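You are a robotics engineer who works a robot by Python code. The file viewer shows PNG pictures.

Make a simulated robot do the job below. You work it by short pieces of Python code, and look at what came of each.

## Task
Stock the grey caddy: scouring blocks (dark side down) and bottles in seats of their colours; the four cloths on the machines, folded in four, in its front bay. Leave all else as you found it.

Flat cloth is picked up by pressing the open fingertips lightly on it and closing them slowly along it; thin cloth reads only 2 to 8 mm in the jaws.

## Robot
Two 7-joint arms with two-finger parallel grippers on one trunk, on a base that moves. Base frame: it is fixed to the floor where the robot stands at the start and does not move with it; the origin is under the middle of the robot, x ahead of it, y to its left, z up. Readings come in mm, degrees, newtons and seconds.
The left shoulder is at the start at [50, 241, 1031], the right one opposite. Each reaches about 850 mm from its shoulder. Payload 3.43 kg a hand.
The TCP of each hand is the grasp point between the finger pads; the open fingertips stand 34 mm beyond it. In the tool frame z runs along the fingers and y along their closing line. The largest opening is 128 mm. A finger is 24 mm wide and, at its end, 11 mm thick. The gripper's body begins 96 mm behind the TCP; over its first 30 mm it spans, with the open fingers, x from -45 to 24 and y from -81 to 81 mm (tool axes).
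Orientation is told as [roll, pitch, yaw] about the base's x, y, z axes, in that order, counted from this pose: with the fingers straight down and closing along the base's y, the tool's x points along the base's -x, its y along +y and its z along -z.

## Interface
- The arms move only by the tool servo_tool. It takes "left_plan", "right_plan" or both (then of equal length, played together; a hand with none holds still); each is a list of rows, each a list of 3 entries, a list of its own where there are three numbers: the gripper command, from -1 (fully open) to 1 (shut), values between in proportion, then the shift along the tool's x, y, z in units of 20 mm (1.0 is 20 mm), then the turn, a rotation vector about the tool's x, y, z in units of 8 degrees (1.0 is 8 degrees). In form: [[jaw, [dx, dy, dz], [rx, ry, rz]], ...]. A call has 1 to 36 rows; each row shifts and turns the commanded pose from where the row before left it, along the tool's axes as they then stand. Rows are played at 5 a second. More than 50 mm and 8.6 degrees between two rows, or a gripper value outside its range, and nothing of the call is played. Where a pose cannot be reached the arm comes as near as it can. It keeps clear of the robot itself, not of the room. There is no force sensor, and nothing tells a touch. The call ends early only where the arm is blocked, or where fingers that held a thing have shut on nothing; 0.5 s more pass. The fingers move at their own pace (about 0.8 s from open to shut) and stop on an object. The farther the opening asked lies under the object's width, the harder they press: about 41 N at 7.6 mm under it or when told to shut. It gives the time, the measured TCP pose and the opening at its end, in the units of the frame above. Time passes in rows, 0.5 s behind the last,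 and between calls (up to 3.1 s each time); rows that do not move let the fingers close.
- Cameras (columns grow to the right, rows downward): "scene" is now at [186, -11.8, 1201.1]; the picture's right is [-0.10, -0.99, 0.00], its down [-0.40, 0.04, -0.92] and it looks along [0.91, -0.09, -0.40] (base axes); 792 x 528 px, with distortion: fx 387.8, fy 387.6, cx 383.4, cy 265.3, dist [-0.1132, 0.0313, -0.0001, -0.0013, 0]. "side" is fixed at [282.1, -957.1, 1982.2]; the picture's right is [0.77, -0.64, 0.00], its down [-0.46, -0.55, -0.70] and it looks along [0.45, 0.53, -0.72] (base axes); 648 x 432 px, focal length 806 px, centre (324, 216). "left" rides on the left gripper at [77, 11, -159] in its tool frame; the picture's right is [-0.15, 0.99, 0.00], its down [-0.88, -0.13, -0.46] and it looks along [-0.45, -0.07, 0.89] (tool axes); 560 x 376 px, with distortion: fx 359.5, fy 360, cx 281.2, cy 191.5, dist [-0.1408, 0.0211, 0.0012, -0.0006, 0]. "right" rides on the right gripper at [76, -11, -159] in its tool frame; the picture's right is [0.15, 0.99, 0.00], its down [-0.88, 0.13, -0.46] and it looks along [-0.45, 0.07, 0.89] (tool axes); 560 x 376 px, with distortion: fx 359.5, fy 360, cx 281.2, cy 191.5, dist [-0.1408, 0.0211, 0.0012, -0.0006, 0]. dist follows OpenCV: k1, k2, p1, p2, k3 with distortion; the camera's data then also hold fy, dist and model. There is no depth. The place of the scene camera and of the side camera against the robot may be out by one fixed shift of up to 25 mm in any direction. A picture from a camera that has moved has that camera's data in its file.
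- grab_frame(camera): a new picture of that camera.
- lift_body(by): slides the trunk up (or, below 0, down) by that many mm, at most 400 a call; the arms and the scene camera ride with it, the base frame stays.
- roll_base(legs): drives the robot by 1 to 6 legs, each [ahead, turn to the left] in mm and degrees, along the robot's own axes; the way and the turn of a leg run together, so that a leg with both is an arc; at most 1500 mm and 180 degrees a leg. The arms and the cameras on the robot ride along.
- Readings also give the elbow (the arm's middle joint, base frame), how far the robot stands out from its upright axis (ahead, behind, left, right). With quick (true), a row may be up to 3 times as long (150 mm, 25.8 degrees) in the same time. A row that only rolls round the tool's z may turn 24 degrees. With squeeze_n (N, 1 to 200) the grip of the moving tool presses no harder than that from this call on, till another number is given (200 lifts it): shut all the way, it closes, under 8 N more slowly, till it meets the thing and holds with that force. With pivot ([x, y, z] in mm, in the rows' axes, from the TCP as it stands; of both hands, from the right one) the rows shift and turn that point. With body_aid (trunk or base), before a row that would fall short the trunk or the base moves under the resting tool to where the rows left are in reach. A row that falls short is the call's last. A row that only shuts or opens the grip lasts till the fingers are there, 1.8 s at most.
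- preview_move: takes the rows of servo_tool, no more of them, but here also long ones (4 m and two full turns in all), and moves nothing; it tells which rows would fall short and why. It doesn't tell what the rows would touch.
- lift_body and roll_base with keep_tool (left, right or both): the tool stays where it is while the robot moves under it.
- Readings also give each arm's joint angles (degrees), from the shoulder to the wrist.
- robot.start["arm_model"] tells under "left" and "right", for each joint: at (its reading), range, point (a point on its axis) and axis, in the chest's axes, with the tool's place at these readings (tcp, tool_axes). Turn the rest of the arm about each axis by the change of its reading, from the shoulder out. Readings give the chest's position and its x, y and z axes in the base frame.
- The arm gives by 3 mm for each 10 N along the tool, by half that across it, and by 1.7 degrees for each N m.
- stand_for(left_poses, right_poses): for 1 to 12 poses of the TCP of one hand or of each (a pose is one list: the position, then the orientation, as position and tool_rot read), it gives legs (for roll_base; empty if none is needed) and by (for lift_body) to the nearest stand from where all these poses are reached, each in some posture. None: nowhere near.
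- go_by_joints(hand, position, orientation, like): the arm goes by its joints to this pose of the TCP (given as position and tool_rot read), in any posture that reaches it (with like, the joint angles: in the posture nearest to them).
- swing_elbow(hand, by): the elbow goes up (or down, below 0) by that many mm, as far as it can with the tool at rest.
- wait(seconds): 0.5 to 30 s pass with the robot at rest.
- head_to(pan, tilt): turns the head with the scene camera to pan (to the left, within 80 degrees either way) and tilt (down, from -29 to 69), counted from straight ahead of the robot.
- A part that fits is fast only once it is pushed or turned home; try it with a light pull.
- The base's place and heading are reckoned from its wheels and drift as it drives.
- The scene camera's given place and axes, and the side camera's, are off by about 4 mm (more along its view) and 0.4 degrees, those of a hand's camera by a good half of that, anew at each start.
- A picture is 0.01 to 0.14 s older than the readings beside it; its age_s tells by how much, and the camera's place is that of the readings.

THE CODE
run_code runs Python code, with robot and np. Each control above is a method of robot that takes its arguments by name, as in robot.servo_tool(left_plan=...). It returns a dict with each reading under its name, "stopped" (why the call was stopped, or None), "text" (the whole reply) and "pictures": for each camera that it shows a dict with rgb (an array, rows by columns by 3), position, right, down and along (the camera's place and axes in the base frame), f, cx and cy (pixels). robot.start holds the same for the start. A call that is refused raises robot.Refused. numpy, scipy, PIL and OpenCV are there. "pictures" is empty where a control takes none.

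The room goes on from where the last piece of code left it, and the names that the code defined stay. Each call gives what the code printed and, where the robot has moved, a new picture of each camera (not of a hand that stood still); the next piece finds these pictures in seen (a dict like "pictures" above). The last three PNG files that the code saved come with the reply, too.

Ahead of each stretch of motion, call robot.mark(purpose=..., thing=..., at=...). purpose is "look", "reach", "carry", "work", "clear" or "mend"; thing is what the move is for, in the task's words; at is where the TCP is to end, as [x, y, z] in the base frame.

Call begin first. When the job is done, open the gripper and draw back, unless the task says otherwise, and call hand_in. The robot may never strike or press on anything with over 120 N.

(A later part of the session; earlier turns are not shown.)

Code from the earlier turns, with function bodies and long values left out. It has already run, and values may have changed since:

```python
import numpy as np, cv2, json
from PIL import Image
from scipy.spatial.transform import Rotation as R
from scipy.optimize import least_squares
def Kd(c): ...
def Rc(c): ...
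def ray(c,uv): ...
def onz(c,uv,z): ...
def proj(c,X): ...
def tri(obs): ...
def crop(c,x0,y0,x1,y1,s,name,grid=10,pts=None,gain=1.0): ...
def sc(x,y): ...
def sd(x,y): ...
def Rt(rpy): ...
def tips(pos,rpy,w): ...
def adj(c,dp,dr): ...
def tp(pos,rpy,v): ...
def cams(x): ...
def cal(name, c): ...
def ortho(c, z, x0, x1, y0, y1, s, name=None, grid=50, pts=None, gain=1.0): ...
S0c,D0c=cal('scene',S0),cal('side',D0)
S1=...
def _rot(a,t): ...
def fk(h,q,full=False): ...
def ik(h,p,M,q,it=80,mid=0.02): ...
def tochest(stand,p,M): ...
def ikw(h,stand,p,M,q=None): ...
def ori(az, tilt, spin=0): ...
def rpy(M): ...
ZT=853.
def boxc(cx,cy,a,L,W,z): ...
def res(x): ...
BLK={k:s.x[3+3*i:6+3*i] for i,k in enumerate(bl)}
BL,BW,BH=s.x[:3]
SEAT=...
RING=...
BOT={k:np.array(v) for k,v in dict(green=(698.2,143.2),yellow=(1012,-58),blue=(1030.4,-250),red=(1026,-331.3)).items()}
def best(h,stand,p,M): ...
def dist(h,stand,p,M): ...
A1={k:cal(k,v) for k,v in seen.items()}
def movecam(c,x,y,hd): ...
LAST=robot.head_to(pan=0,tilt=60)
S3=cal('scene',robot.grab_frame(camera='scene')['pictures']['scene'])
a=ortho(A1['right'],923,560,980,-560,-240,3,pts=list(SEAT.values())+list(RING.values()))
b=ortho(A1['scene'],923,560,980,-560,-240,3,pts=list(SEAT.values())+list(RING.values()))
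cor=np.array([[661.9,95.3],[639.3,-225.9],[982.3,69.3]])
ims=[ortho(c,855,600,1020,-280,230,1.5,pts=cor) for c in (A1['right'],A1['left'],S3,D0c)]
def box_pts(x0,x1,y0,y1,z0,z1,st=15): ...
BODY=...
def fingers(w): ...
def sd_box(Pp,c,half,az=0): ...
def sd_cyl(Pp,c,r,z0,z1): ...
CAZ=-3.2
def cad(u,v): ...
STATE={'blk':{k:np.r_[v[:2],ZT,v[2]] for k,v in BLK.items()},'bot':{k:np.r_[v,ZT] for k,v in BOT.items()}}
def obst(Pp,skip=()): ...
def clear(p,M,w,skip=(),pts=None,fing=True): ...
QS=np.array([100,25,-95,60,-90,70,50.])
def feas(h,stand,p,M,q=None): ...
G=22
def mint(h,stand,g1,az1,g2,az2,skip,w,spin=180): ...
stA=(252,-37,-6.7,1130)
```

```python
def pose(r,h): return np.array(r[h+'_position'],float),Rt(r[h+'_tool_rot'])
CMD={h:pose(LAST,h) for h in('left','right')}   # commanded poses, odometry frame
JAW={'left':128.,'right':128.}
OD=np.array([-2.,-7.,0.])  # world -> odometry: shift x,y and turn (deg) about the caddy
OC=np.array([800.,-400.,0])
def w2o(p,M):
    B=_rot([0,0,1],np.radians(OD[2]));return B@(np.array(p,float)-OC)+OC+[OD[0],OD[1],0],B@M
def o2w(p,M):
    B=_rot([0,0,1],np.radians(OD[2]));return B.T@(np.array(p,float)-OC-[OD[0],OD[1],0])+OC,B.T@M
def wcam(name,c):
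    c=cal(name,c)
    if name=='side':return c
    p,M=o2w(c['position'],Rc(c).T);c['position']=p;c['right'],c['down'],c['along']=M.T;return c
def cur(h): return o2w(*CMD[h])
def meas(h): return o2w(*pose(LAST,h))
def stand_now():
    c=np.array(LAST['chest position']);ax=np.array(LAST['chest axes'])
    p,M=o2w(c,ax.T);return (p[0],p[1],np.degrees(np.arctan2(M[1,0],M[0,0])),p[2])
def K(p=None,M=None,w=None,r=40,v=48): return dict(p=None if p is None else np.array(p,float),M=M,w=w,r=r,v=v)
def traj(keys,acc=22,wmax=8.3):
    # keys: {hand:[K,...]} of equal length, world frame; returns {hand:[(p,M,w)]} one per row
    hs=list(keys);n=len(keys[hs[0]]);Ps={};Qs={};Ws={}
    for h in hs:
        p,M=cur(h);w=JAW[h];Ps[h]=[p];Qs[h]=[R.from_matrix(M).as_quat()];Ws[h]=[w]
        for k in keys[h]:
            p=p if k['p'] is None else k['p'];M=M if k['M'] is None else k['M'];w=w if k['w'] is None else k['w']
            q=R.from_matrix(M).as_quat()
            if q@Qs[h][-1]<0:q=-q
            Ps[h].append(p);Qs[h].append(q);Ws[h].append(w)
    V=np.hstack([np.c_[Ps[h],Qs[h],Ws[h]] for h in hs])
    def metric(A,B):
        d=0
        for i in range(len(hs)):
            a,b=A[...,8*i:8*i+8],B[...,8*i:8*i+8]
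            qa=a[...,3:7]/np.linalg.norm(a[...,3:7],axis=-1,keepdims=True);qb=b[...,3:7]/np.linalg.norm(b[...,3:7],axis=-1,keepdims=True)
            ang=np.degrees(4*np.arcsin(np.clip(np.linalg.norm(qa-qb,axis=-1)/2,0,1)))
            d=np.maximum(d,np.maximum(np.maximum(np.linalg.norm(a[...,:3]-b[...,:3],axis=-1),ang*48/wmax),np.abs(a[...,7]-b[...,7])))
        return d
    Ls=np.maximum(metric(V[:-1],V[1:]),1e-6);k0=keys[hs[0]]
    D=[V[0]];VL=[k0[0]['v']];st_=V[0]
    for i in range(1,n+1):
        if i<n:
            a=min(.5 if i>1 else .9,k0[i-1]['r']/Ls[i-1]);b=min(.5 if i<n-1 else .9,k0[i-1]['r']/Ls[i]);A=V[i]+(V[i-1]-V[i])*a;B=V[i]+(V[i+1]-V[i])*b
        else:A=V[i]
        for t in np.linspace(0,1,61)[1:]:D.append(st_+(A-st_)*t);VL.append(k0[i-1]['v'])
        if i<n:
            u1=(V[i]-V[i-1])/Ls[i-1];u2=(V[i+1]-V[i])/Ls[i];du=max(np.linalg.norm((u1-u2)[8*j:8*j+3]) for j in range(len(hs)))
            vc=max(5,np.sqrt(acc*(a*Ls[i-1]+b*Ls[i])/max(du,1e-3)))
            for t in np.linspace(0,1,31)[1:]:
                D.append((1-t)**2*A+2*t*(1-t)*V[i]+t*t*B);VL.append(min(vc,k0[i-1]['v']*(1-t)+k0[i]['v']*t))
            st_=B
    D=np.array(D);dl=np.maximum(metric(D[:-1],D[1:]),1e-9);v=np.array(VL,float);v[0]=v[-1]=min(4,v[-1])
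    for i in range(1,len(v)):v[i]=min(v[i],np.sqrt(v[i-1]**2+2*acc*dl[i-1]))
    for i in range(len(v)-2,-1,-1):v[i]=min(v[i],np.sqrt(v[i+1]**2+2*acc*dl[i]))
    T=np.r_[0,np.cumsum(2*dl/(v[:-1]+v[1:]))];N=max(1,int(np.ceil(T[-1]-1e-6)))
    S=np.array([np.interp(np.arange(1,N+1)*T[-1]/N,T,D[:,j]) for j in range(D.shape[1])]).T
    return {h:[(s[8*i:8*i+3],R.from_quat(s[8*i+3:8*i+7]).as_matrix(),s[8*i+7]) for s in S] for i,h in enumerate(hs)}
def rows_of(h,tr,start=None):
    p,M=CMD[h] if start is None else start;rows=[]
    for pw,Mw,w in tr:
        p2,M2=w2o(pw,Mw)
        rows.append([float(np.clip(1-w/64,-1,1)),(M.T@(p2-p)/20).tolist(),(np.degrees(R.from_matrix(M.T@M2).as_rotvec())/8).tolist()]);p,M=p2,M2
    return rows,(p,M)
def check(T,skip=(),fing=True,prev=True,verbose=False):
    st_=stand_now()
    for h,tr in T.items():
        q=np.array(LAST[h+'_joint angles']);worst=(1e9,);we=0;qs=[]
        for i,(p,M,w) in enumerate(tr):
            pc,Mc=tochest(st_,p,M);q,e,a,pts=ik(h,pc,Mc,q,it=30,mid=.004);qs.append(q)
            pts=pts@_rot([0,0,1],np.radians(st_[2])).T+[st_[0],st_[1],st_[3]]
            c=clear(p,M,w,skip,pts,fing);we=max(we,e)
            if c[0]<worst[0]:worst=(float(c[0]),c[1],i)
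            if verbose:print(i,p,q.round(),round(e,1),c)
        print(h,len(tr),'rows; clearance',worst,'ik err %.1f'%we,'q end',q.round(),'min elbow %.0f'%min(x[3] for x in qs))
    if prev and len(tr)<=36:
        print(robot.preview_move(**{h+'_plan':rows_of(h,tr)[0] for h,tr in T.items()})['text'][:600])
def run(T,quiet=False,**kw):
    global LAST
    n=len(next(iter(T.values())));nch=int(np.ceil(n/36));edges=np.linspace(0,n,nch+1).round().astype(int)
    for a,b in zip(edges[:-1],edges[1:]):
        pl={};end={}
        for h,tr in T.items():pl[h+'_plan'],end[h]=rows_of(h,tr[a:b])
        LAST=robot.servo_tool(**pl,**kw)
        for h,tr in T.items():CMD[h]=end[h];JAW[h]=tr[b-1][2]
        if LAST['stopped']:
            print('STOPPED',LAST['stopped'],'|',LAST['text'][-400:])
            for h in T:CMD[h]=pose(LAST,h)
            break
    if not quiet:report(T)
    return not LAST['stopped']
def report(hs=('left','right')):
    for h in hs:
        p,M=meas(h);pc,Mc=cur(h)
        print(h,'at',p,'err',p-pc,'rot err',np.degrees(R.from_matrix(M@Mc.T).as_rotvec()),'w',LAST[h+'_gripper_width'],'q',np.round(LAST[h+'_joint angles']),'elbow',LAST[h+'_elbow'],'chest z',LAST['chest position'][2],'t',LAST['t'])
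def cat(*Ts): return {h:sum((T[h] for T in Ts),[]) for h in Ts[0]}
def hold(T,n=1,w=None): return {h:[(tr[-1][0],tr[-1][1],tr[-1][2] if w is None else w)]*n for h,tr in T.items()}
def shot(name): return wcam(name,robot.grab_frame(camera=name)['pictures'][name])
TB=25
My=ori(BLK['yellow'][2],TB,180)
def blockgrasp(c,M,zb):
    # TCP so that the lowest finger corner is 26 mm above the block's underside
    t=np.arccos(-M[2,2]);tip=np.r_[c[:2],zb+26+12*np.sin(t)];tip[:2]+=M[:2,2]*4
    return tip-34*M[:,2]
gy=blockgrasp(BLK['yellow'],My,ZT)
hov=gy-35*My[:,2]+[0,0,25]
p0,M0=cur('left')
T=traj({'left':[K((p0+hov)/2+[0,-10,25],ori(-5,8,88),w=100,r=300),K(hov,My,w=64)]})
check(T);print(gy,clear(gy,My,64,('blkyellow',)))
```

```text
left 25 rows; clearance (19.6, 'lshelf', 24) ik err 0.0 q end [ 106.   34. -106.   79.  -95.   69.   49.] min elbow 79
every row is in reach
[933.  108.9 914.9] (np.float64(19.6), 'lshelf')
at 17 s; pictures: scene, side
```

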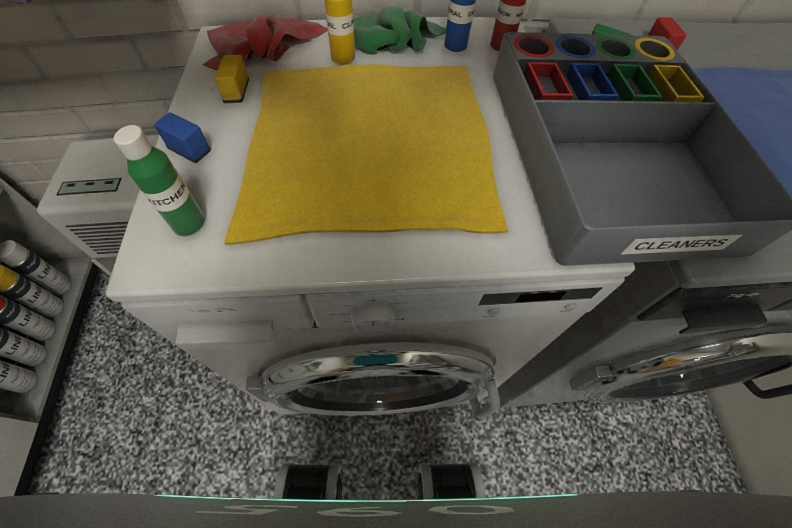

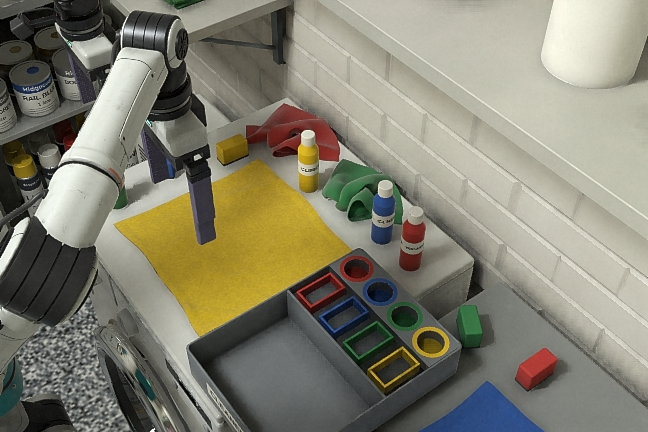

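```python
TB=32
My=ori(BLK['yellow'][2],TB,180)
gy=blockgrasp(BLK['yellow'],My,ZT);hov=gy-35*My[:,2]+[0,0,25]
T=traj({'left':[K((p0+hov)/2+[0,-10,25],ori(-5,10,88),w=100,r=300),K(hov,My,w=60)]})
check(T,prev=False);print(gy,clear(gy,My,60,('blkyellow',)))
robot.mark(purpose='reach',thing='yellow scouring block',at=w2o(gy,My)[0].tolist())
run(T)
c=shot('left');H1=c
ortho(c,ZT+BH,880,1010,40,180,5,'a.png',grid=10,pts=boxc(*BLK['yellow'],BL,BW,0))
```

```text
left 25 rows; clearance (19.7, 'lshelf', 24) ik err 0.0 q end [ 105.   39. -105.   89. -105.   66.   58.] min elbow 88
[929.8 109.1 914.2] (np.float64(20.9), 'lshelf')
left at [911.  109.8 968.8] err [-0.3 -0.5 -0.1] rot err [-0.2  0.  -0. ] w 61.0 q [ 118.   34. -124.   89.  -95.   55.   61.] elbow [589.0, 327.0, 1244.0] chest z 1131.2 t 22.2
at 22 s; pictures: scene, left, side, a.png
```

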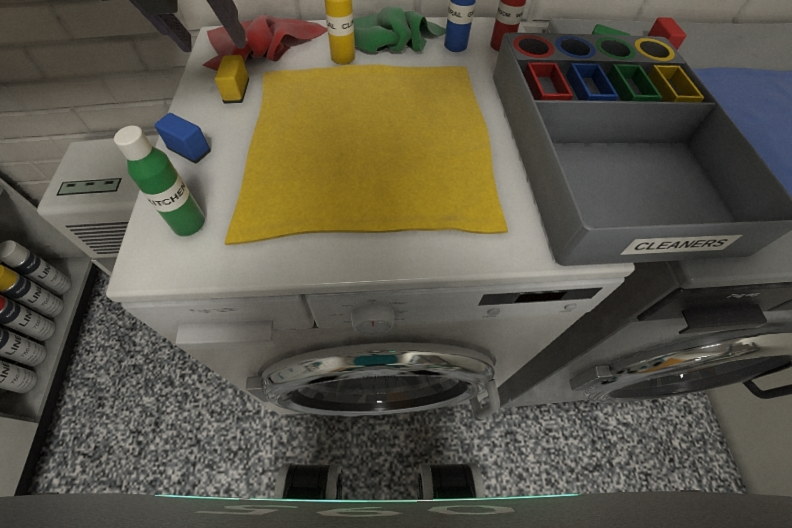

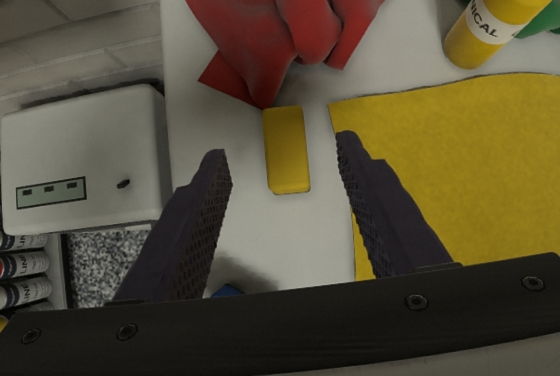

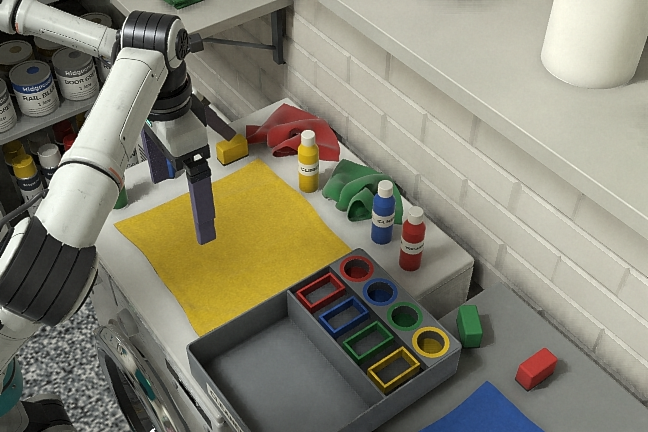

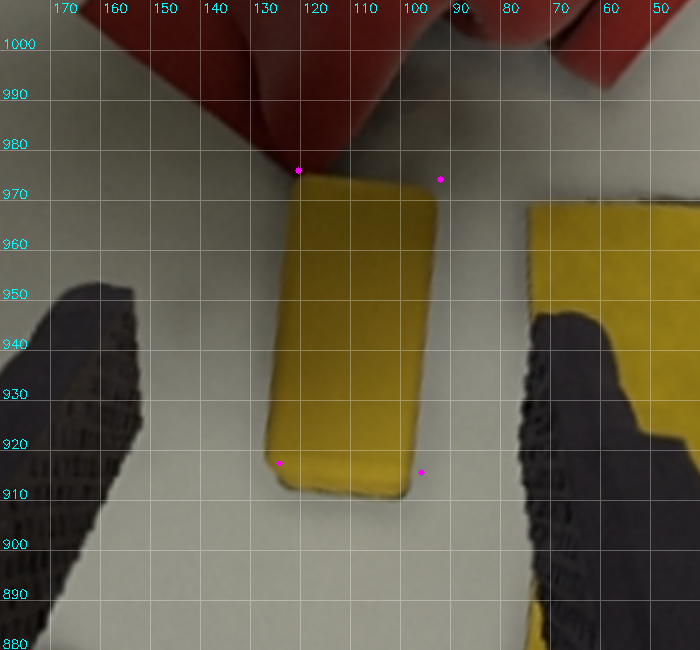

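```python
BLK['yellow']=np.array([944.7,109.8,-4.8])
My=ori(BLK['yellow'][2],TB,180);gy=blockgrasp(BLK['yellow'],My,ZT)
T=traj({'left':[K(gy+[-2,0,18],My,w=54,r=20),K(gy,My,w=50,v=20)]})
T=cat(T,hold(T,1,0))
run(T,squeeze_n=12)
H2=shot('left')
GRIP={'left':(meas('left'),np.r_[BLK['yellow'][:2],ZT])}
if 22<LAST['left_gripper_width']<32:
    STATE['blk'].pop('yellow')
    T=traj({'left':[K(gy+[-5,-3,50],r=40),K([830,50,1075],r=100),K([720,45,1110],ori(-7,TB,180))]})
    check(T,prev=False)
    robot.mark(purpose='carry',thing='yellow scouring block',at=[800,-505,960])
    run(T)
```

```text
left at [928.4 110.9 913.6] err [-0.5 -0.2 -0.6] rot err [-0.  0. -0.] w 29.2 q [ 110.   32. -125.   84.  -99.   49.   60.] elbow [604.0, 318.0, 1214.0] chest z 1131.2 t 25.1
left 9 rows; clearance (17.5, 'lshelf', 0) ik err 0.0 q end [129.  39. -98. 118. -86.  85.  79.] min elbow 85
left at [ 718.8   44.6 1109.6] err [-1.2 -0.4 -0.4] rot err [ 0.1 -0.1  0.2] w 29.2 q [ 142.   36. -112.  118.  -80.   74.   78.] elbow [517.0, 342.0, 1332.0] chest z 1130.3 t 27.4
at 27 s; pictures: scene, left, side
```

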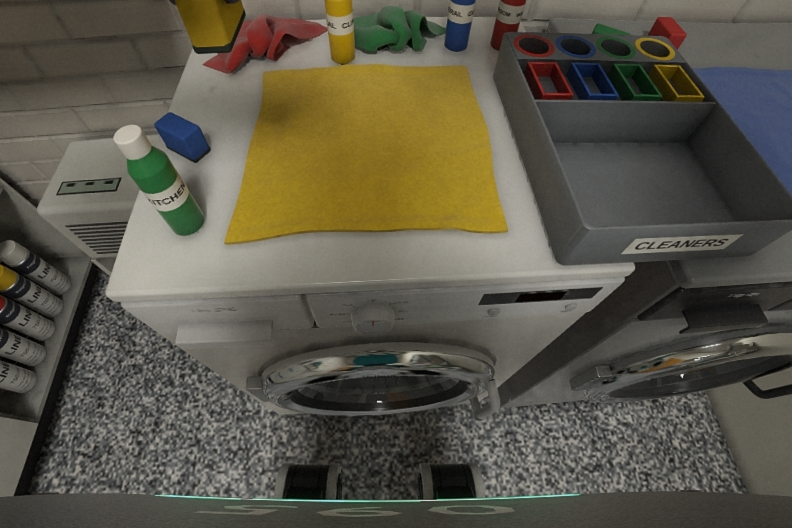

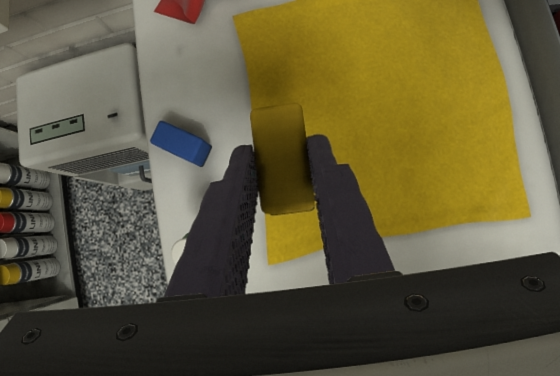

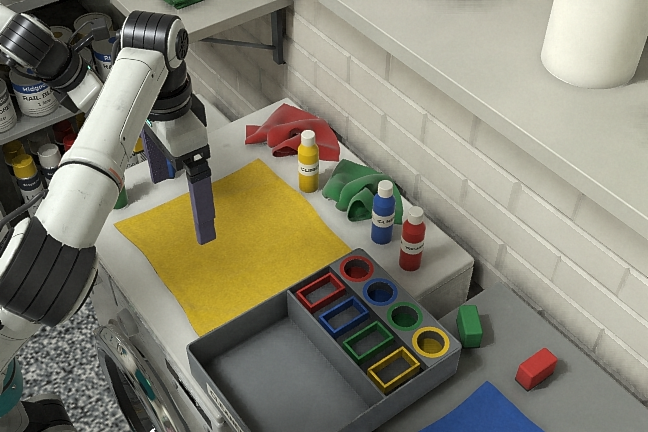

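```python
def drive(s,legs):
    x,y,h=s
    for L,a in legs:
        ar=np.radians(a);c=L*np.sinc(ar/2/np.pi);x+=c*np.cos(np.radians(h+a/2));y+=c*np.sin(np.radians(h+a/2));h+=a
    return np.array([x,y,h])
s0=np.array(stand_now()[:3]);print(s0)
f=lambda x:[[-220,-85],[x[0],0],[x[1],x[2]]]
sol=least_squares(lambda x:drive(s0,f(x))-[157,-552,-15],[600,100,75]).x
legs=[[round(float(a),1),round(float(b),1)] for a,b in f(sol)];print(legs)
robot.mark(purpose='carry',thing='yellow scouring block',at=[800,-505,960])
LAST=robot.roll_base(legs=legs);print(LAST['text'])
for h in CMD:CMD[h]=pose(LAST,h)
```

```text
[253.7 -28.9  -6.9]
[[-220.0, -85.0], [602.9, 0.0], [97.7, 76.9]]
t: 39.0
left_position: [185.5, -748.7, 1109.7]
left_tool_rot: [-0.2, 32.0, 85.7]
left_gripper_width: 29.2
left_joint angles: [142.5, 35.5, -112.3, 117.7, -79.6, 73.9, 77.4]
left_elbow: [479.0, -532.0, 1335.0]
right_position: [-106.4, -680.6, 1210.1]
right_tool_rot: [0.0, 0.0, -94.3]
right_gripper_width: 128.0
right_joint angles: [153.0, 26.2, -123.8, 83.2, -37.2, 99.7, -135.6]
right_elbow: [-286.0, -449.0, 1380.0]
trunk travel left (down, up): [-302.0, 99.0]
robot x, y, heading: [89.4, -285.2, -94.5]
stands out: [480.0, 280.0, 470.0, 440.0]
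chest position: [90.3, -286.5, 1130.6]
chest axes: [[-0.074, -0.9973, 0.0], [0.9973, -0.074, 0.0], [0.0, 0.0, 1.0]]
head pan, tilt: [0.0, 60.0]
stopped in leg 2: the robot was blocked (the scanner: something stands in an arm's way); the commanded pose is now the measured one
at 39 s; pictures: scene, right, left, side
```

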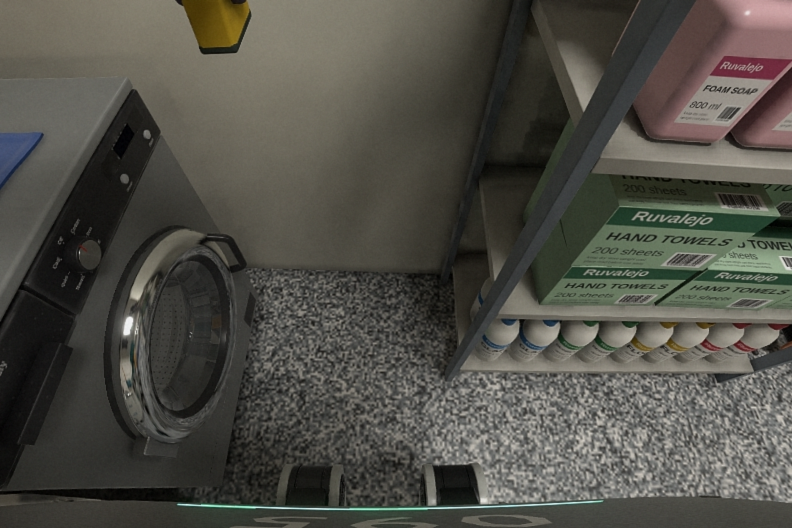

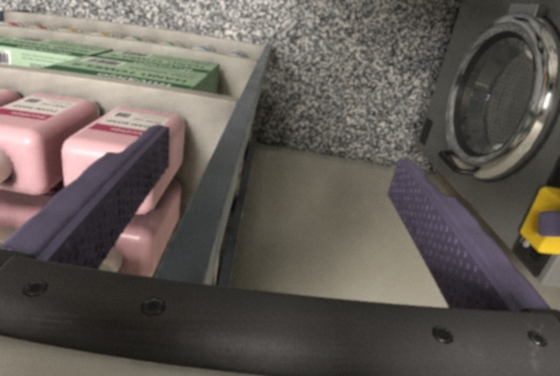

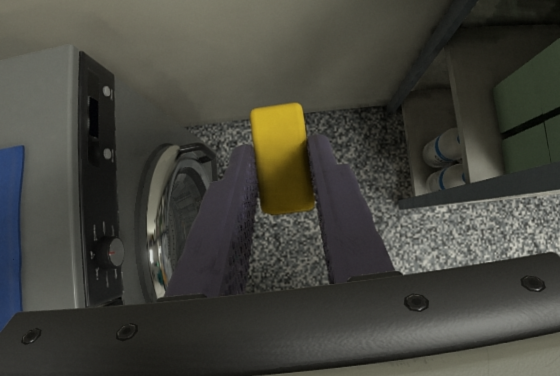

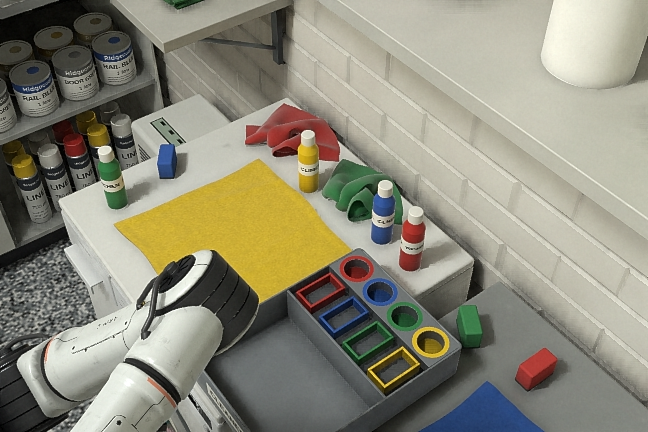

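```python
B1={k:wcam(k,v) for k,v in seen.items()}
c=B1['scene']
print('post foot',onz(c,[(449,379),(444,279),(720,381)],0),onz(B1['left'],[(398,207),(390,108)],0))
print('wall foot',onz(c,[(250,268),(440,274)],0),'dryer foot',onz(c,[(225,485),(255,305)],0))
# near post: intersect rays with vertical line
for uv in [(449,379),(500,290),(560,190),(620,90),(672,10)]:
    v=ray(c,uv);o=c['position'];print(uv,np.degrees(np.arctan2(v[1],v[0])).round(1))
for uv in [(268,50),(235,130),(205,200),(178,280)]:
    v=ray(B1['right'],uv);print(uv,np.degrees(np.arctan2(v[1],v[0])).round(1))
print(c['position'],B1['right']['position'],B1['left']['position'])
print('handle',tri([(c,(231,239)),(B1['right'],(461,171))]))
for uv in [(225,350),(190,430),(215,400)]:
    print('door rim',[onz(c,uv,z).round() for z in(230,300,455)])
print('rim top',[onz(c,(135,330),z).round() for z in(650,680)])
```

```text
post foot [[ -138.5  -704.9     0. ]
 [ -174.7 -1058.1     0. ]
 [-1049.9  -603.      0. ]] [[ -134.1  -701.5     0. ]
 [ -188.5 -1058.4     0. ]]
wall foot [[  523.  -1155.5     0. ]
 [ -163.4 -1079.3     0. ]] dryer foot [[  538.3  -445.4     0. ]
 [  491.3 -1005.6     0. ]]
(449, 379) -129.7
(500, 290) -128.7
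(560, 190) -129.2
(620, 90) -129.7
(672, 10) -130.3
(268, 50) -107.6
(235, 130) -109.2
(205, 200) -110.0
(178, 280) -109.2
[  86.4 -433.7 1218.3] [-110.  -597.1 1368.1] [ 178.5 -719.7 1284.7]
handle (array([ 392.5, -930.4,  516.9]), [array([-1.7, -1.2]), array([-1.4, -1.1])])
door rim [array([ 486., -771.,  230.]), array([ 458., -747.,  300.]), array([ 395., -694.,  455.])]
door rim [array([ 553., -570.,  230.]), array([ 520., -560.,  300.]), array([ 447., -539.,  455.])]
door rim [array([ 498., -640.,  230.]), array([ 468., -626.,  300.]), array([ 404., -593.,  455.])]
rim top [array([ 470., -669.,  650.]), array([ 450., -656.,  680.])]
at 39 s; pictures: none, as the robot has not moved
```

```python
def shiftcam(c,od):
    B=_rot([0,0,1],np.radians(od[2]));c2=dict(c);c2['position']=B.T@(np.array(c['position'])-OC-[od[0],od[1],0])+OC
    for k in('right','down','along'):c2[k]=B.T@np.array(c[k])
    return c2
A1s=shiftcam(A1['scene'],[-2,-7,0])
LM={'handle':tri([(S1,(505.5,303)),(A1s,(757,400))])[0],'handleb':tri([(S1,(499,334)),(A1s,(723,419.5))])[0],'dial':tri([(S1,(455,232)),(A1s,(762,324))])[0],
    'bluecorner':onz(S1,(464,169.5),855),'topcorner':onz(S1,(519,170),853)}
print(LM)
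Braw={k:cal(k,v) for k,v in seen.items()}
obs=[('scene','handle',(231,239)),('scene','handleb',(242,266)),('scene','dial',(91,253)),('scene','bluecorner',(43,133)),('scene','topcorner',(129,78)),
('left','dial',(114,251)),('left','bluecorner',(23,146)),('left','topcorner',(77,45)),('right','handle',(461,171))]
def res(od): return np.concatenate([proj(shiftcam(Braw[k],od),LM[n])-uv for k,n,uv in obs])
s=least_squares(res,[0,0,0],loss='soft_l1');print(s.x,s.fun.reshape(-1,2))
OD[:]=s.x;print('stand',np.array(stand_now()))
c=shiftcam(Braw['scene'],OD)
print('post',onz(c,[(449,379),(444,279),(720,381)],0),onz(shiftcam(Braw['left'],OD),[(398,207)],0),'wall',onz(c,[(250,268),(440,274)],0))
print('door rim',onz(c,(222,375),235),onz(c,(135,330),675))
crop(c,0,180,300,500,4,'a.png',grid=20,gain=1.5)
```

```text
{'handle': array([ 441.9, -895.7,  521.8]), 'handleb': array([ 442.7, -903.9,  405.1]), 'dial': array([ 516.5, -720.3,  780.4]), 'bluecorner': array([ 602.8, -879.4,  855. ]), 'topcorner': array([ 506.1, -977.4,  853. ])}
[-32.4 -37.9  -2.2] [[-3.7  4.3]
 [ 1.9  0.5]
 [ 3.3 -3.3]
 [ 3.5  1.8]
 [ 0.  12.1]
 [-0.3 -6.7]
 [-1.7 -3. ]
 [-0.4 18. ]
 [ 1.4 -6.5]]
stand [ 117.4 -274.5  -92.1 1130.6]
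post [[  -97.   -708.4     0. ]
 [ -119.8 -1062.6     0. ]
 [-1011.6  -641.2     0. ]] [[ -92.8 -704.8    0. ]] wall [[  581.1 -1133.5     0. ]
 [ -107.7 -1083.4     0. ]]
door rim [ 525.3 -681.9  235. ] [ 492.7 -639.5  675. ]
at 39 s; pictures: a.png
```

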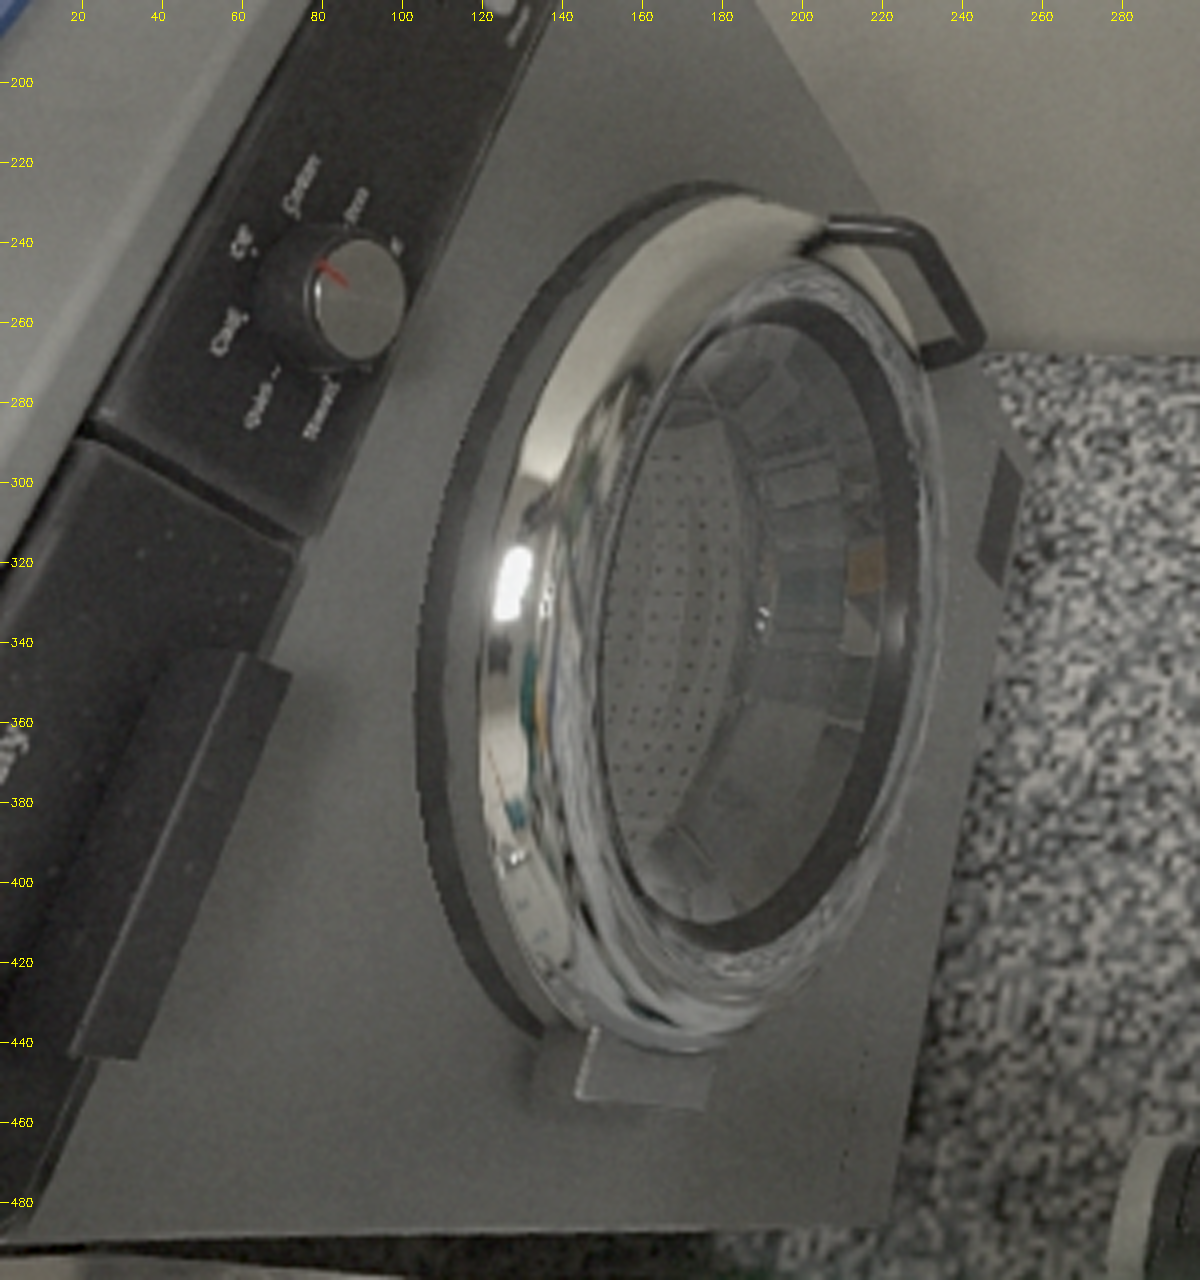

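```python
def loc(x,y,z):
    s=stand_now();return _rot([0,0,1],np.radians(s[2]))@[x,y,0]+[s[0],s[1],z]
hd=stand_now()[2]
T=traj({'right':[K(loc(385,-120,1195),ori(hd,0,-15),w=115,r=200),K(loc(385,-15,1120),ori(hd,0,-75),w=70)],
        'left':[K(loc(470,200,1105),ori(hd+2,TB,180)),K(loc(480,270,1095),ori(hd+10,TB,180))]})
check(T,skip=('table',))
post=np.array([-95,-706.])
print('hand-post',min(np.linalg.norm((np.vstack([BODY,fingers(w)])@M.T+p)[:,:2]-post,axis=1).min() for p,M,w in T['right']),
      'min y left of post',min((lambda Q:Q[Q[:,0]<-85,1].min() if (Q[:,0]<-85).any() else 0)(np.vstack([BODY,fingers(w)])@M.T+p) for p,M,w in T['right']))
```

```text
right 11 rows; clearance (352.0, 'rwall', 7) ik err 0.0 q end [ 139.   12. -109.   89.  -43.   87.  -38.] min elbow 84
left 11 rows; clearance (226.7, 'arm-caddyfront', 10) ik err 0.0 q end [ 127.   58. -101.  118.  -93.   88.   68.] min elbow 118
every row is in reach
hand-post 5.491264766399042 min y left of post -719.800414684007
at 39 s; pictures: scene, side
```

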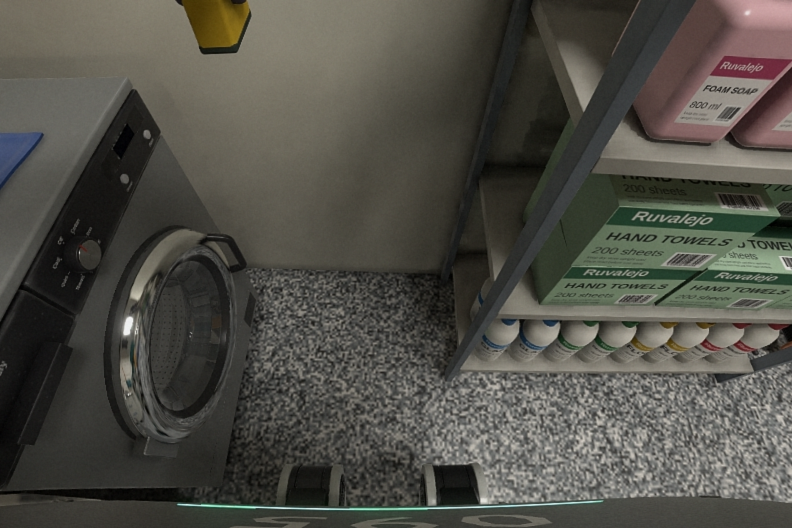

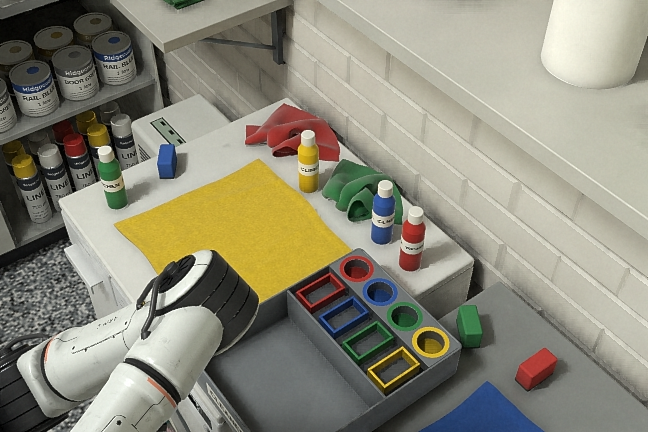

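```python
T=traj({'right':[K(loc(350,-155,1205),ori(hd,0,0),w=115,r=35),K(loc(350,-70,1165),ori(hd,0,-20),w=100,r=200),K(loc(385,-10,1120),ori(hd,0,-75),w=70)],
        'left':[K(loc(457,160,1108),ori(hd,TB,180)),K(loc(470,215,1105),ori(hd+3,TB,180)),K(loc(480,275,1095),ori(hd+10,TB,180))]})
check(T,skip=('table',))
print([round((lambda Q:Q[Q[:,0]<-75,1].min() if (Q[:,0]<-75).any() else 0)(np.vstack([BODY,fingers(w)])@M.T+p)) for p,M,w in T['right']])
robot.mark(purpose='mend',thing='right arm, drawn in to pass the shelf post',at=w2o(*T['right'][-1][:2])[0].tolist())
run(T)
print(LAST['stands out'],LAST['left_gripper_width'])
e=np.array(LAST['right_elbow'])-LAST['chest position'];print('elbow local',np.array(LAST['chest axes'])@e)
```

```text
right 13 rows; clearance (355.7, 'rwall', 12) ik err 0.0 q end [ 137.   12. -107.   88.  -44.   88.  -36.] min elbow 86
left 13 rows; clearance (223.8, 'arm-caddyfront', 12) ik err 0.0 q end [126.  59. -99. 118. -93.  89.  67.] min elbow 118
every row is in reach
[-712, -683, -661, -651, 0, 0, 0, 0, 0, 0, 0, 0, 0]
right at [  93.4 -659.2 1119.8] err [-0.1 -0.3 -0.2] rot err [0.2 0.  0.2] w 71.0 q [ 148.    7. -121.   88.  -31.   81.  -46.] elbow [-188.0, -491.0, 1386.0] chest z 1130.2 t 42.1
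left at [ 375.3 -764.5 1095.1] err [ 0.4 -0.5  0.1] rot err [ 0.2  0.1 -0. ] w 29.2 q [ 143.   56. -120.  118.  -87.   79.   67.] elbow [565.0, -493.0, 1274.0] chest z 1130.2 t 42.1
[510.0, 280.0, 560.0, 330.0] 29.2
elbow local [ 224.5 -262.4  255.8]
at 42 s; pictures: scene, right, left, side
```

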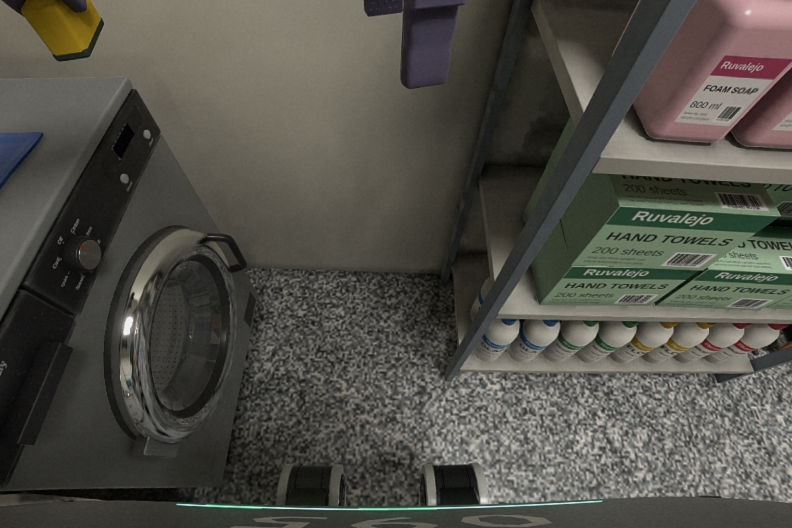

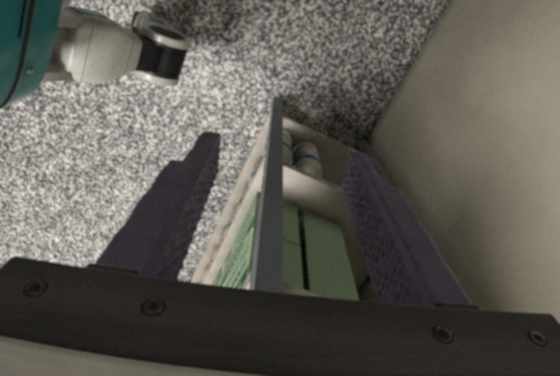

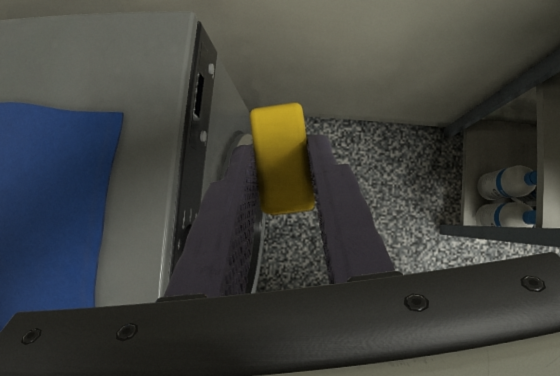

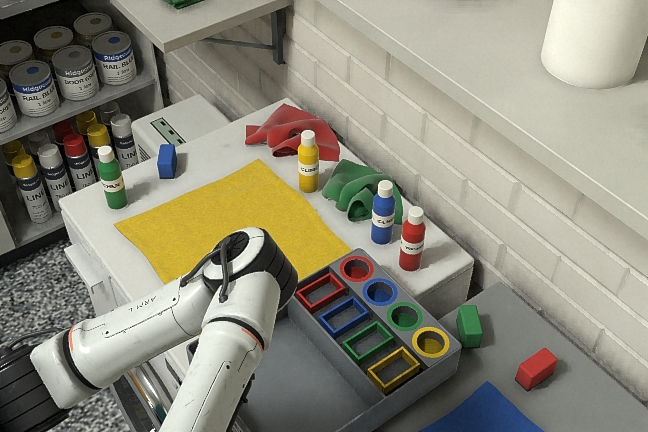

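```python
from scipy.optimize import minimize
def seg_d(p,a,b):
    a,b=np.array(a,float),np.array(b,float);t=np.clip((p-a)@(b-a)/((b-a)@(b-a)),0,1);return np.linalg.norm(p-a-t*(b-a))
RB=[(224,-262,68),(137,-252,60),(50,-241,66),(-200,-100,80),(-200,100,80),(-60,-170,70)]
def base_clear(s,RB=RB):
    B=_rot([0,0,1],np.radians(s[2]))[:2,:2];c=s[:2]
    d1=min(min(seg_d(c+B@[x,y],(-95,-706),(-1010,-641)),seg_d(c+B@[x,y],(-95,-706),(-120,-1062)))-r for x,y,r in RB)
    d2=min(seg_d(c,(505,-490),(482,-930)),np.linalg.norm(c-[497,-265])-8,seg_d(c,(550,160),(526,-280)))-283
    return d1,d2
def sweep(s0,legs,RB=RB):
    out=[];s=s0
    for L,a in legs:
        for t in np.linspace(0,1,12)[1:]: out.append(base_clear(drive(s,[[L*t,a*t]]),RB))
        s=drive(s,[[L,a]])
    return np.array(out),s
s0=np.array(stand_now()[:3]);goal=np.array([196,-512,-17.])
def cost(x):
    o,s=sweep(s0,x.reshape(-1,2));return -min(o[:,0].min(),o[:,1].min()+25)+np.sum(((s-goal)*[1,1,3])**2)*.3+.02*np.abs(x[::2]).sum()
for x0 in ([20,22,220,0,20,53],[100,30,150,5,10,40]):
    r_=minimize(cost,x0,method='Nelder-Mead',options=dict(maxiter=2500,xatol=.2,fatol=.05));o,s=sweep(s0,r_.x.reshape(-1,2));print(r_.x,o.min(0),s)
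```

```text
[ 57.8  26.2 217.6   0.  -27.9  48.9] [27.4  2.4] [ 196.9 -511.5  -17. ]
[ 59.4  31.6 210.8 -15.  -20.7  58.4] [34.3  9.3] [ 196.7 -511.8  -17. ]
at 42 s; pictures: none, as the robot has not moved
```

```python
f=lambda x:[[45,x[0]],[x[1],0],[0,x[2]]]
sol=least_squares(lambda x:drive(s0,f(x))-[202,-512,-17],[24,210,51]).x
legs=[[round(float(a),1),round(float(b),1)] for a,b in f(sol)];o,s=sweep(s0,legs);print(legs,o.min(0),s)
robot.mark(purpose='carry',thing='yellow scouring block',at=[770,-540,960])
LAST=robot.roll_base(legs=legs);print(LAST['stopped'],LAST['robot x, y, heading'],LAST['left_gripper_width'])
if not LAST['stopped']: LAST=robot.head_to(pan=20,tilt=43)
for h in CMD:CMD[h]=pose(LAST,h)
print(np.array(stand_now()));report()
```

```text
[[45.0, 23.8], [208.3, 0.0], [0.0, 51.3]] [17.9 18.3] [ 202.2 -512.   -17. ]
None [170.2, -526.6, -15.2] 29.2
[ 204.9 -511.5  -13.2 1130.7]
left at [ 734.6 -353.3 1094.7] err [0. 0. 0.] rot err [0. 0. 0.] w 29.2 q [ 144.   56. -121.  118.  -88.   78.   68.] elbow [461.0, -101.0, 1278.0] chest z 1130.7 t 48.6
right at [ 577.5 -609.4 1119.9] err [0. 0. 0.] rot err [0. 0. 0.] w 71.0 q [ 148.    7. -121.   88.  -31.   81.  -46.] elbow [316.0, -840.0, 1387.0] chest z 1130.7 t 48.6
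at 49 s; pictures: scene, right, left, side
```

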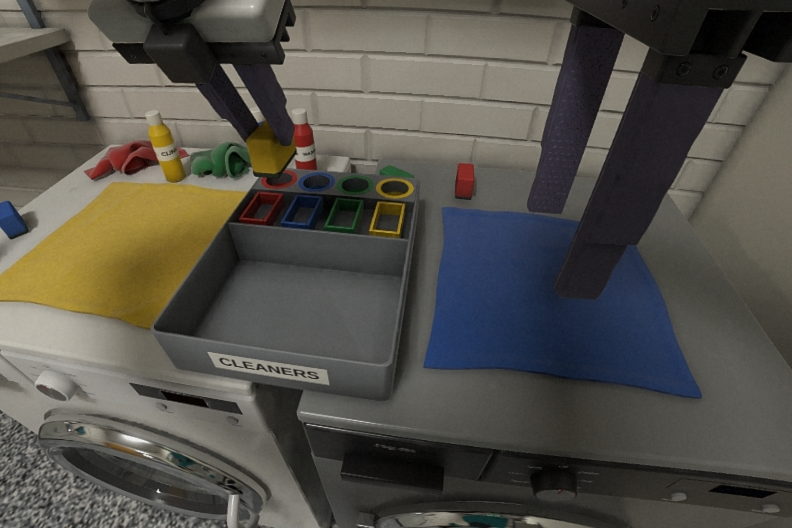

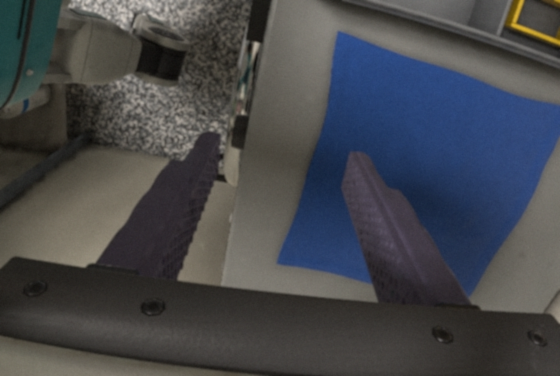

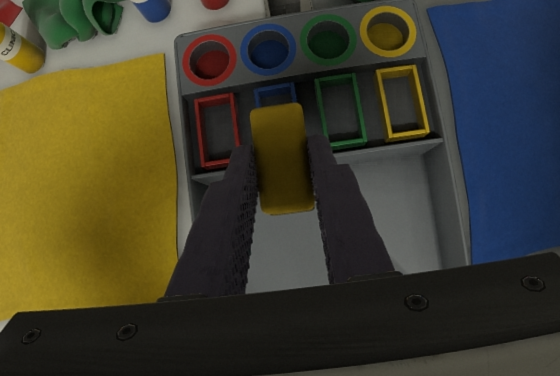

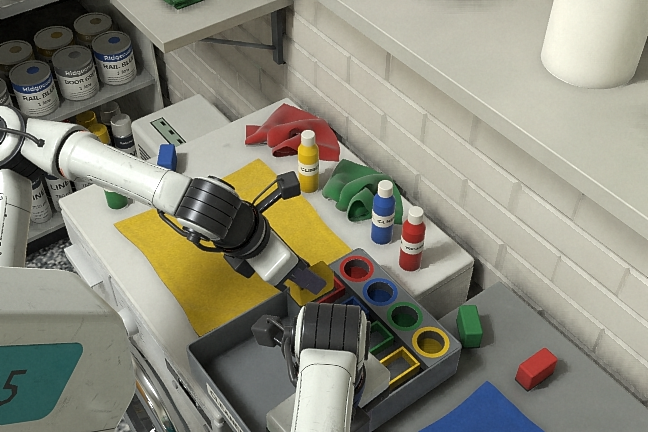

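```python
from scipy.ndimage import map_coordinates, gaussian_filter
def sample(c,X):
    uv=proj(c,X);im=c['rgb'].astype(float)
    return np.stack([map_coordinates(im[...,i],[uv[:,1],uv[:,0]],order=1,mode='nearest') for i in range(3)],-1),uv
def chroma(v,k):
    r,g,b=v[...,0],v[...,1],v[...,2]
    return {'red':r-(g+b)/2,'green':g-(r+b)/2,'blue':b-(r+g)/2,'yellow':(r+g)/2-b}[k]
def fit_ring(c,k,z=924,c0=None,r0=29.):
    c0=np.array(RING[k] if c0 is None else c0,float);th=np.radians(np.arange(0,360,6));rs=np.arange(-6,6.01,.25)
    for it in range(3):
        X=np.array([[np.r_[c0+(r0+r)*np.array([np.cos(t),np.sin(t)]),z] for r in rs] for t in th]).reshape(-1,3)
        v,uv=sample(c,X);ch=chroma(v,k).reshape(len(th),-1);g=-np.gradient(gaussian_filter(ch,(0,2)),axis=1);g=np.maximum(g,0)
        i=g.argmax(1);wt=g.max(1);gg=np.maximum(g-.6*wt[:,None],0);rr=(gg*rs).sum(1)/np.maximum(gg.sum(1),1e-9)
        ok=(wt>.5*np.percentile(wt,75))&(uv.reshape(len(th),-1,2)[:,-1].min(1)>1)
        A=np.c_[np.cos(th),np.sin(th),np.ones(len(th))][ok]
        s=least_squares(lambda x:A@x-rr[ok],[0,0,0],loss='cauchy',f_scale=.5);c0=c0+s.x[:2];r0+=s.x[2]
    return c0,r0,ok.mean(),np.median(np.abs(s.fun))
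def fit_seat(c,k,z=923,c0=None):
    c0=np.array(SEAT[k] if c0 is None else c0,float);B=_rot([0,0,1],np.radians(CAZ))[:2,:2];rs=np.arange(-5,5.01,.25);off=[]
    for n,t,hl,ht in [((1,0),(0,1),34.5,12),((-1,0),(0,1),34.5,12),((0,1),(1,0),18.5,26),((0,-1),(1,0),18.5,26)]:
        n,t=B@n,B@t;X=np.array([[np.r_[c0+(hl+r)*n+u*t,z] for r in rs] for u in np.linspace(-ht,ht,15)]).reshape(-1,3)
        v,_=sample(c,X);pr=np.median((v.max(1)+np.maximum(chroma(v,k),0)).reshape(15,-1),0);g=np.maximum(pr-(pr.max()*.6+np.percentile(pr,30)*.4),0);off.append((g*rs).sum()/g.sum())
    return c0+B@[(off[0]-off[1])/2,(off[2]-off[3])/2],69+off[0]+off[1],37+off[2]+off[3]
Braw={k:cal(k,v) for k,v in seen.items()};B2=dict(seen)
obs=[('left','red',(210,60)),('left','blue',(268,49)),('left','green',(328,39)),('left','yellow',(388,31)),('scene','blue',(316,182)),('scene','green',(355,185)),('scene','yellow',(395,187))]
s=least_squares(lambda od:np.concatenate([proj(shiftcam(Braw[k],od),np.r_[RING[n],924])-uv for k,n,uv in obs]),OD);OD[:]=s.x;print(OD,s.fun)
for nm,c in [('left',wcam('left',B2['left'])),('scene',wcam('scene',B2['scene'])),('side',D0c),('A right',shiftcam(A1['right'],[-2,-7,0])),('A scene',A1s)]:
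    print(nm)
    for k in RING:
        a=fit_ring(c,k);b=fit_seat(c,k);print('  ',k,a[0]-RING[k],'r %.1f ok %.2f res %.2f'%a[1:],b[0]-SEAT[k],'%.1f %.1f'%b[1:])
print(np.array(stand_now()))
```

```text
[-34.2  -5.8  -0.5] [-0.1 -0.2  0.6 -0.3  0.3 -0.4 -0.2 -1.1 -0.1  1.3 -0.6  1.1 -1.   2.1]
left
   red [0.9 1.2] r 29.1 ok 1.00 res 0.04 [0.9 2.1] 67.3 37.4
   blue [0.4 1. ] r 29.1 ok 1.00 res 0.05 [1.9 1.6] 64.0 36.4
   green [-0.1  0.6] r 29.0 ok 1.00 res 0.05 [-0.4  1.2] 67.5 37.1
   yellow [-0.7  0.4] r 29.0 ok 0.95 res 0.04 [-1.2  0.8] 67.2 37.2
scene
   red [6.5 1.3] r 29.4 ok 0.75 res 0.29 [4.6 2.2] 68.6 37.2
   blue [6.8 1.3] r 29.8 ok 0.87 res 0.54 [4.6 1.4] 68.7 37.1
   green [5.6 0.4] r 29.4 ok 0.92 res 0.41 [4.3 0.7] 68.4 37.2
   yellow [ 4.7 -0.2] r 29.4 ok 0.90 res 0.38 [3.9 0.2] 68.0 37.2
side
   red [0.2 0.1] r 29.0 ok 1.00 res 0.15 [0.3 0.5] 67.0 37.1
   blue [0.3 0.3] r 29.0 ok 1.00 res 0.14 [0.2 0.3] 66.7 36.9
   green [0.3 0.4] r 28.9 ok 1.00 res 0.14 [0.2 0.3] 66.9 37.0
   yellow [0.4 0.3] r 29.0 ok 1.00 res 0.09 [0.1 0.1] 66.9 37.1
A right
   red [-1.5  0.6] r 29.3 ok 1.00 res 0.08 [-2.   1.6] 67.1 37.2
   blue [-1.9  0.5] r 29.3 ok 1.00 res 0.15 [-2.3  1.1] 67.5 37.1
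   green [-2.5  0.3] r 29.1 ok 1.00 res 0.20 [-3.9  0.7] 69.5 37.4
   yellow [-3.9 -1.6] r 30.7 ok 0.35 res 0.07 [-2.3 -1.5] 72.5 39.3
A scene
   red [2.  0.5] r 29.5 ok 0.83 res 0.27 [1.5 1.3] 66.7 36.8
   blue [1.5 0.8] r 29.6 ok 0.88 res 0.40 [0.8 1.1] 67.1 36.8
   green [0.1 1.2] r 29.1 ok 0.83 res 0.33 [0.2 1. ] 67.3 36.8
   yellow [-0.6  1.1] r 29.3 ok 0.77 res 0.46 [-0.7  1.2] 66.6 36.8
[ 203.8 -525.6  -14.9 1130.7]
at 49 s; pictures: none, as the robot has not moved
```

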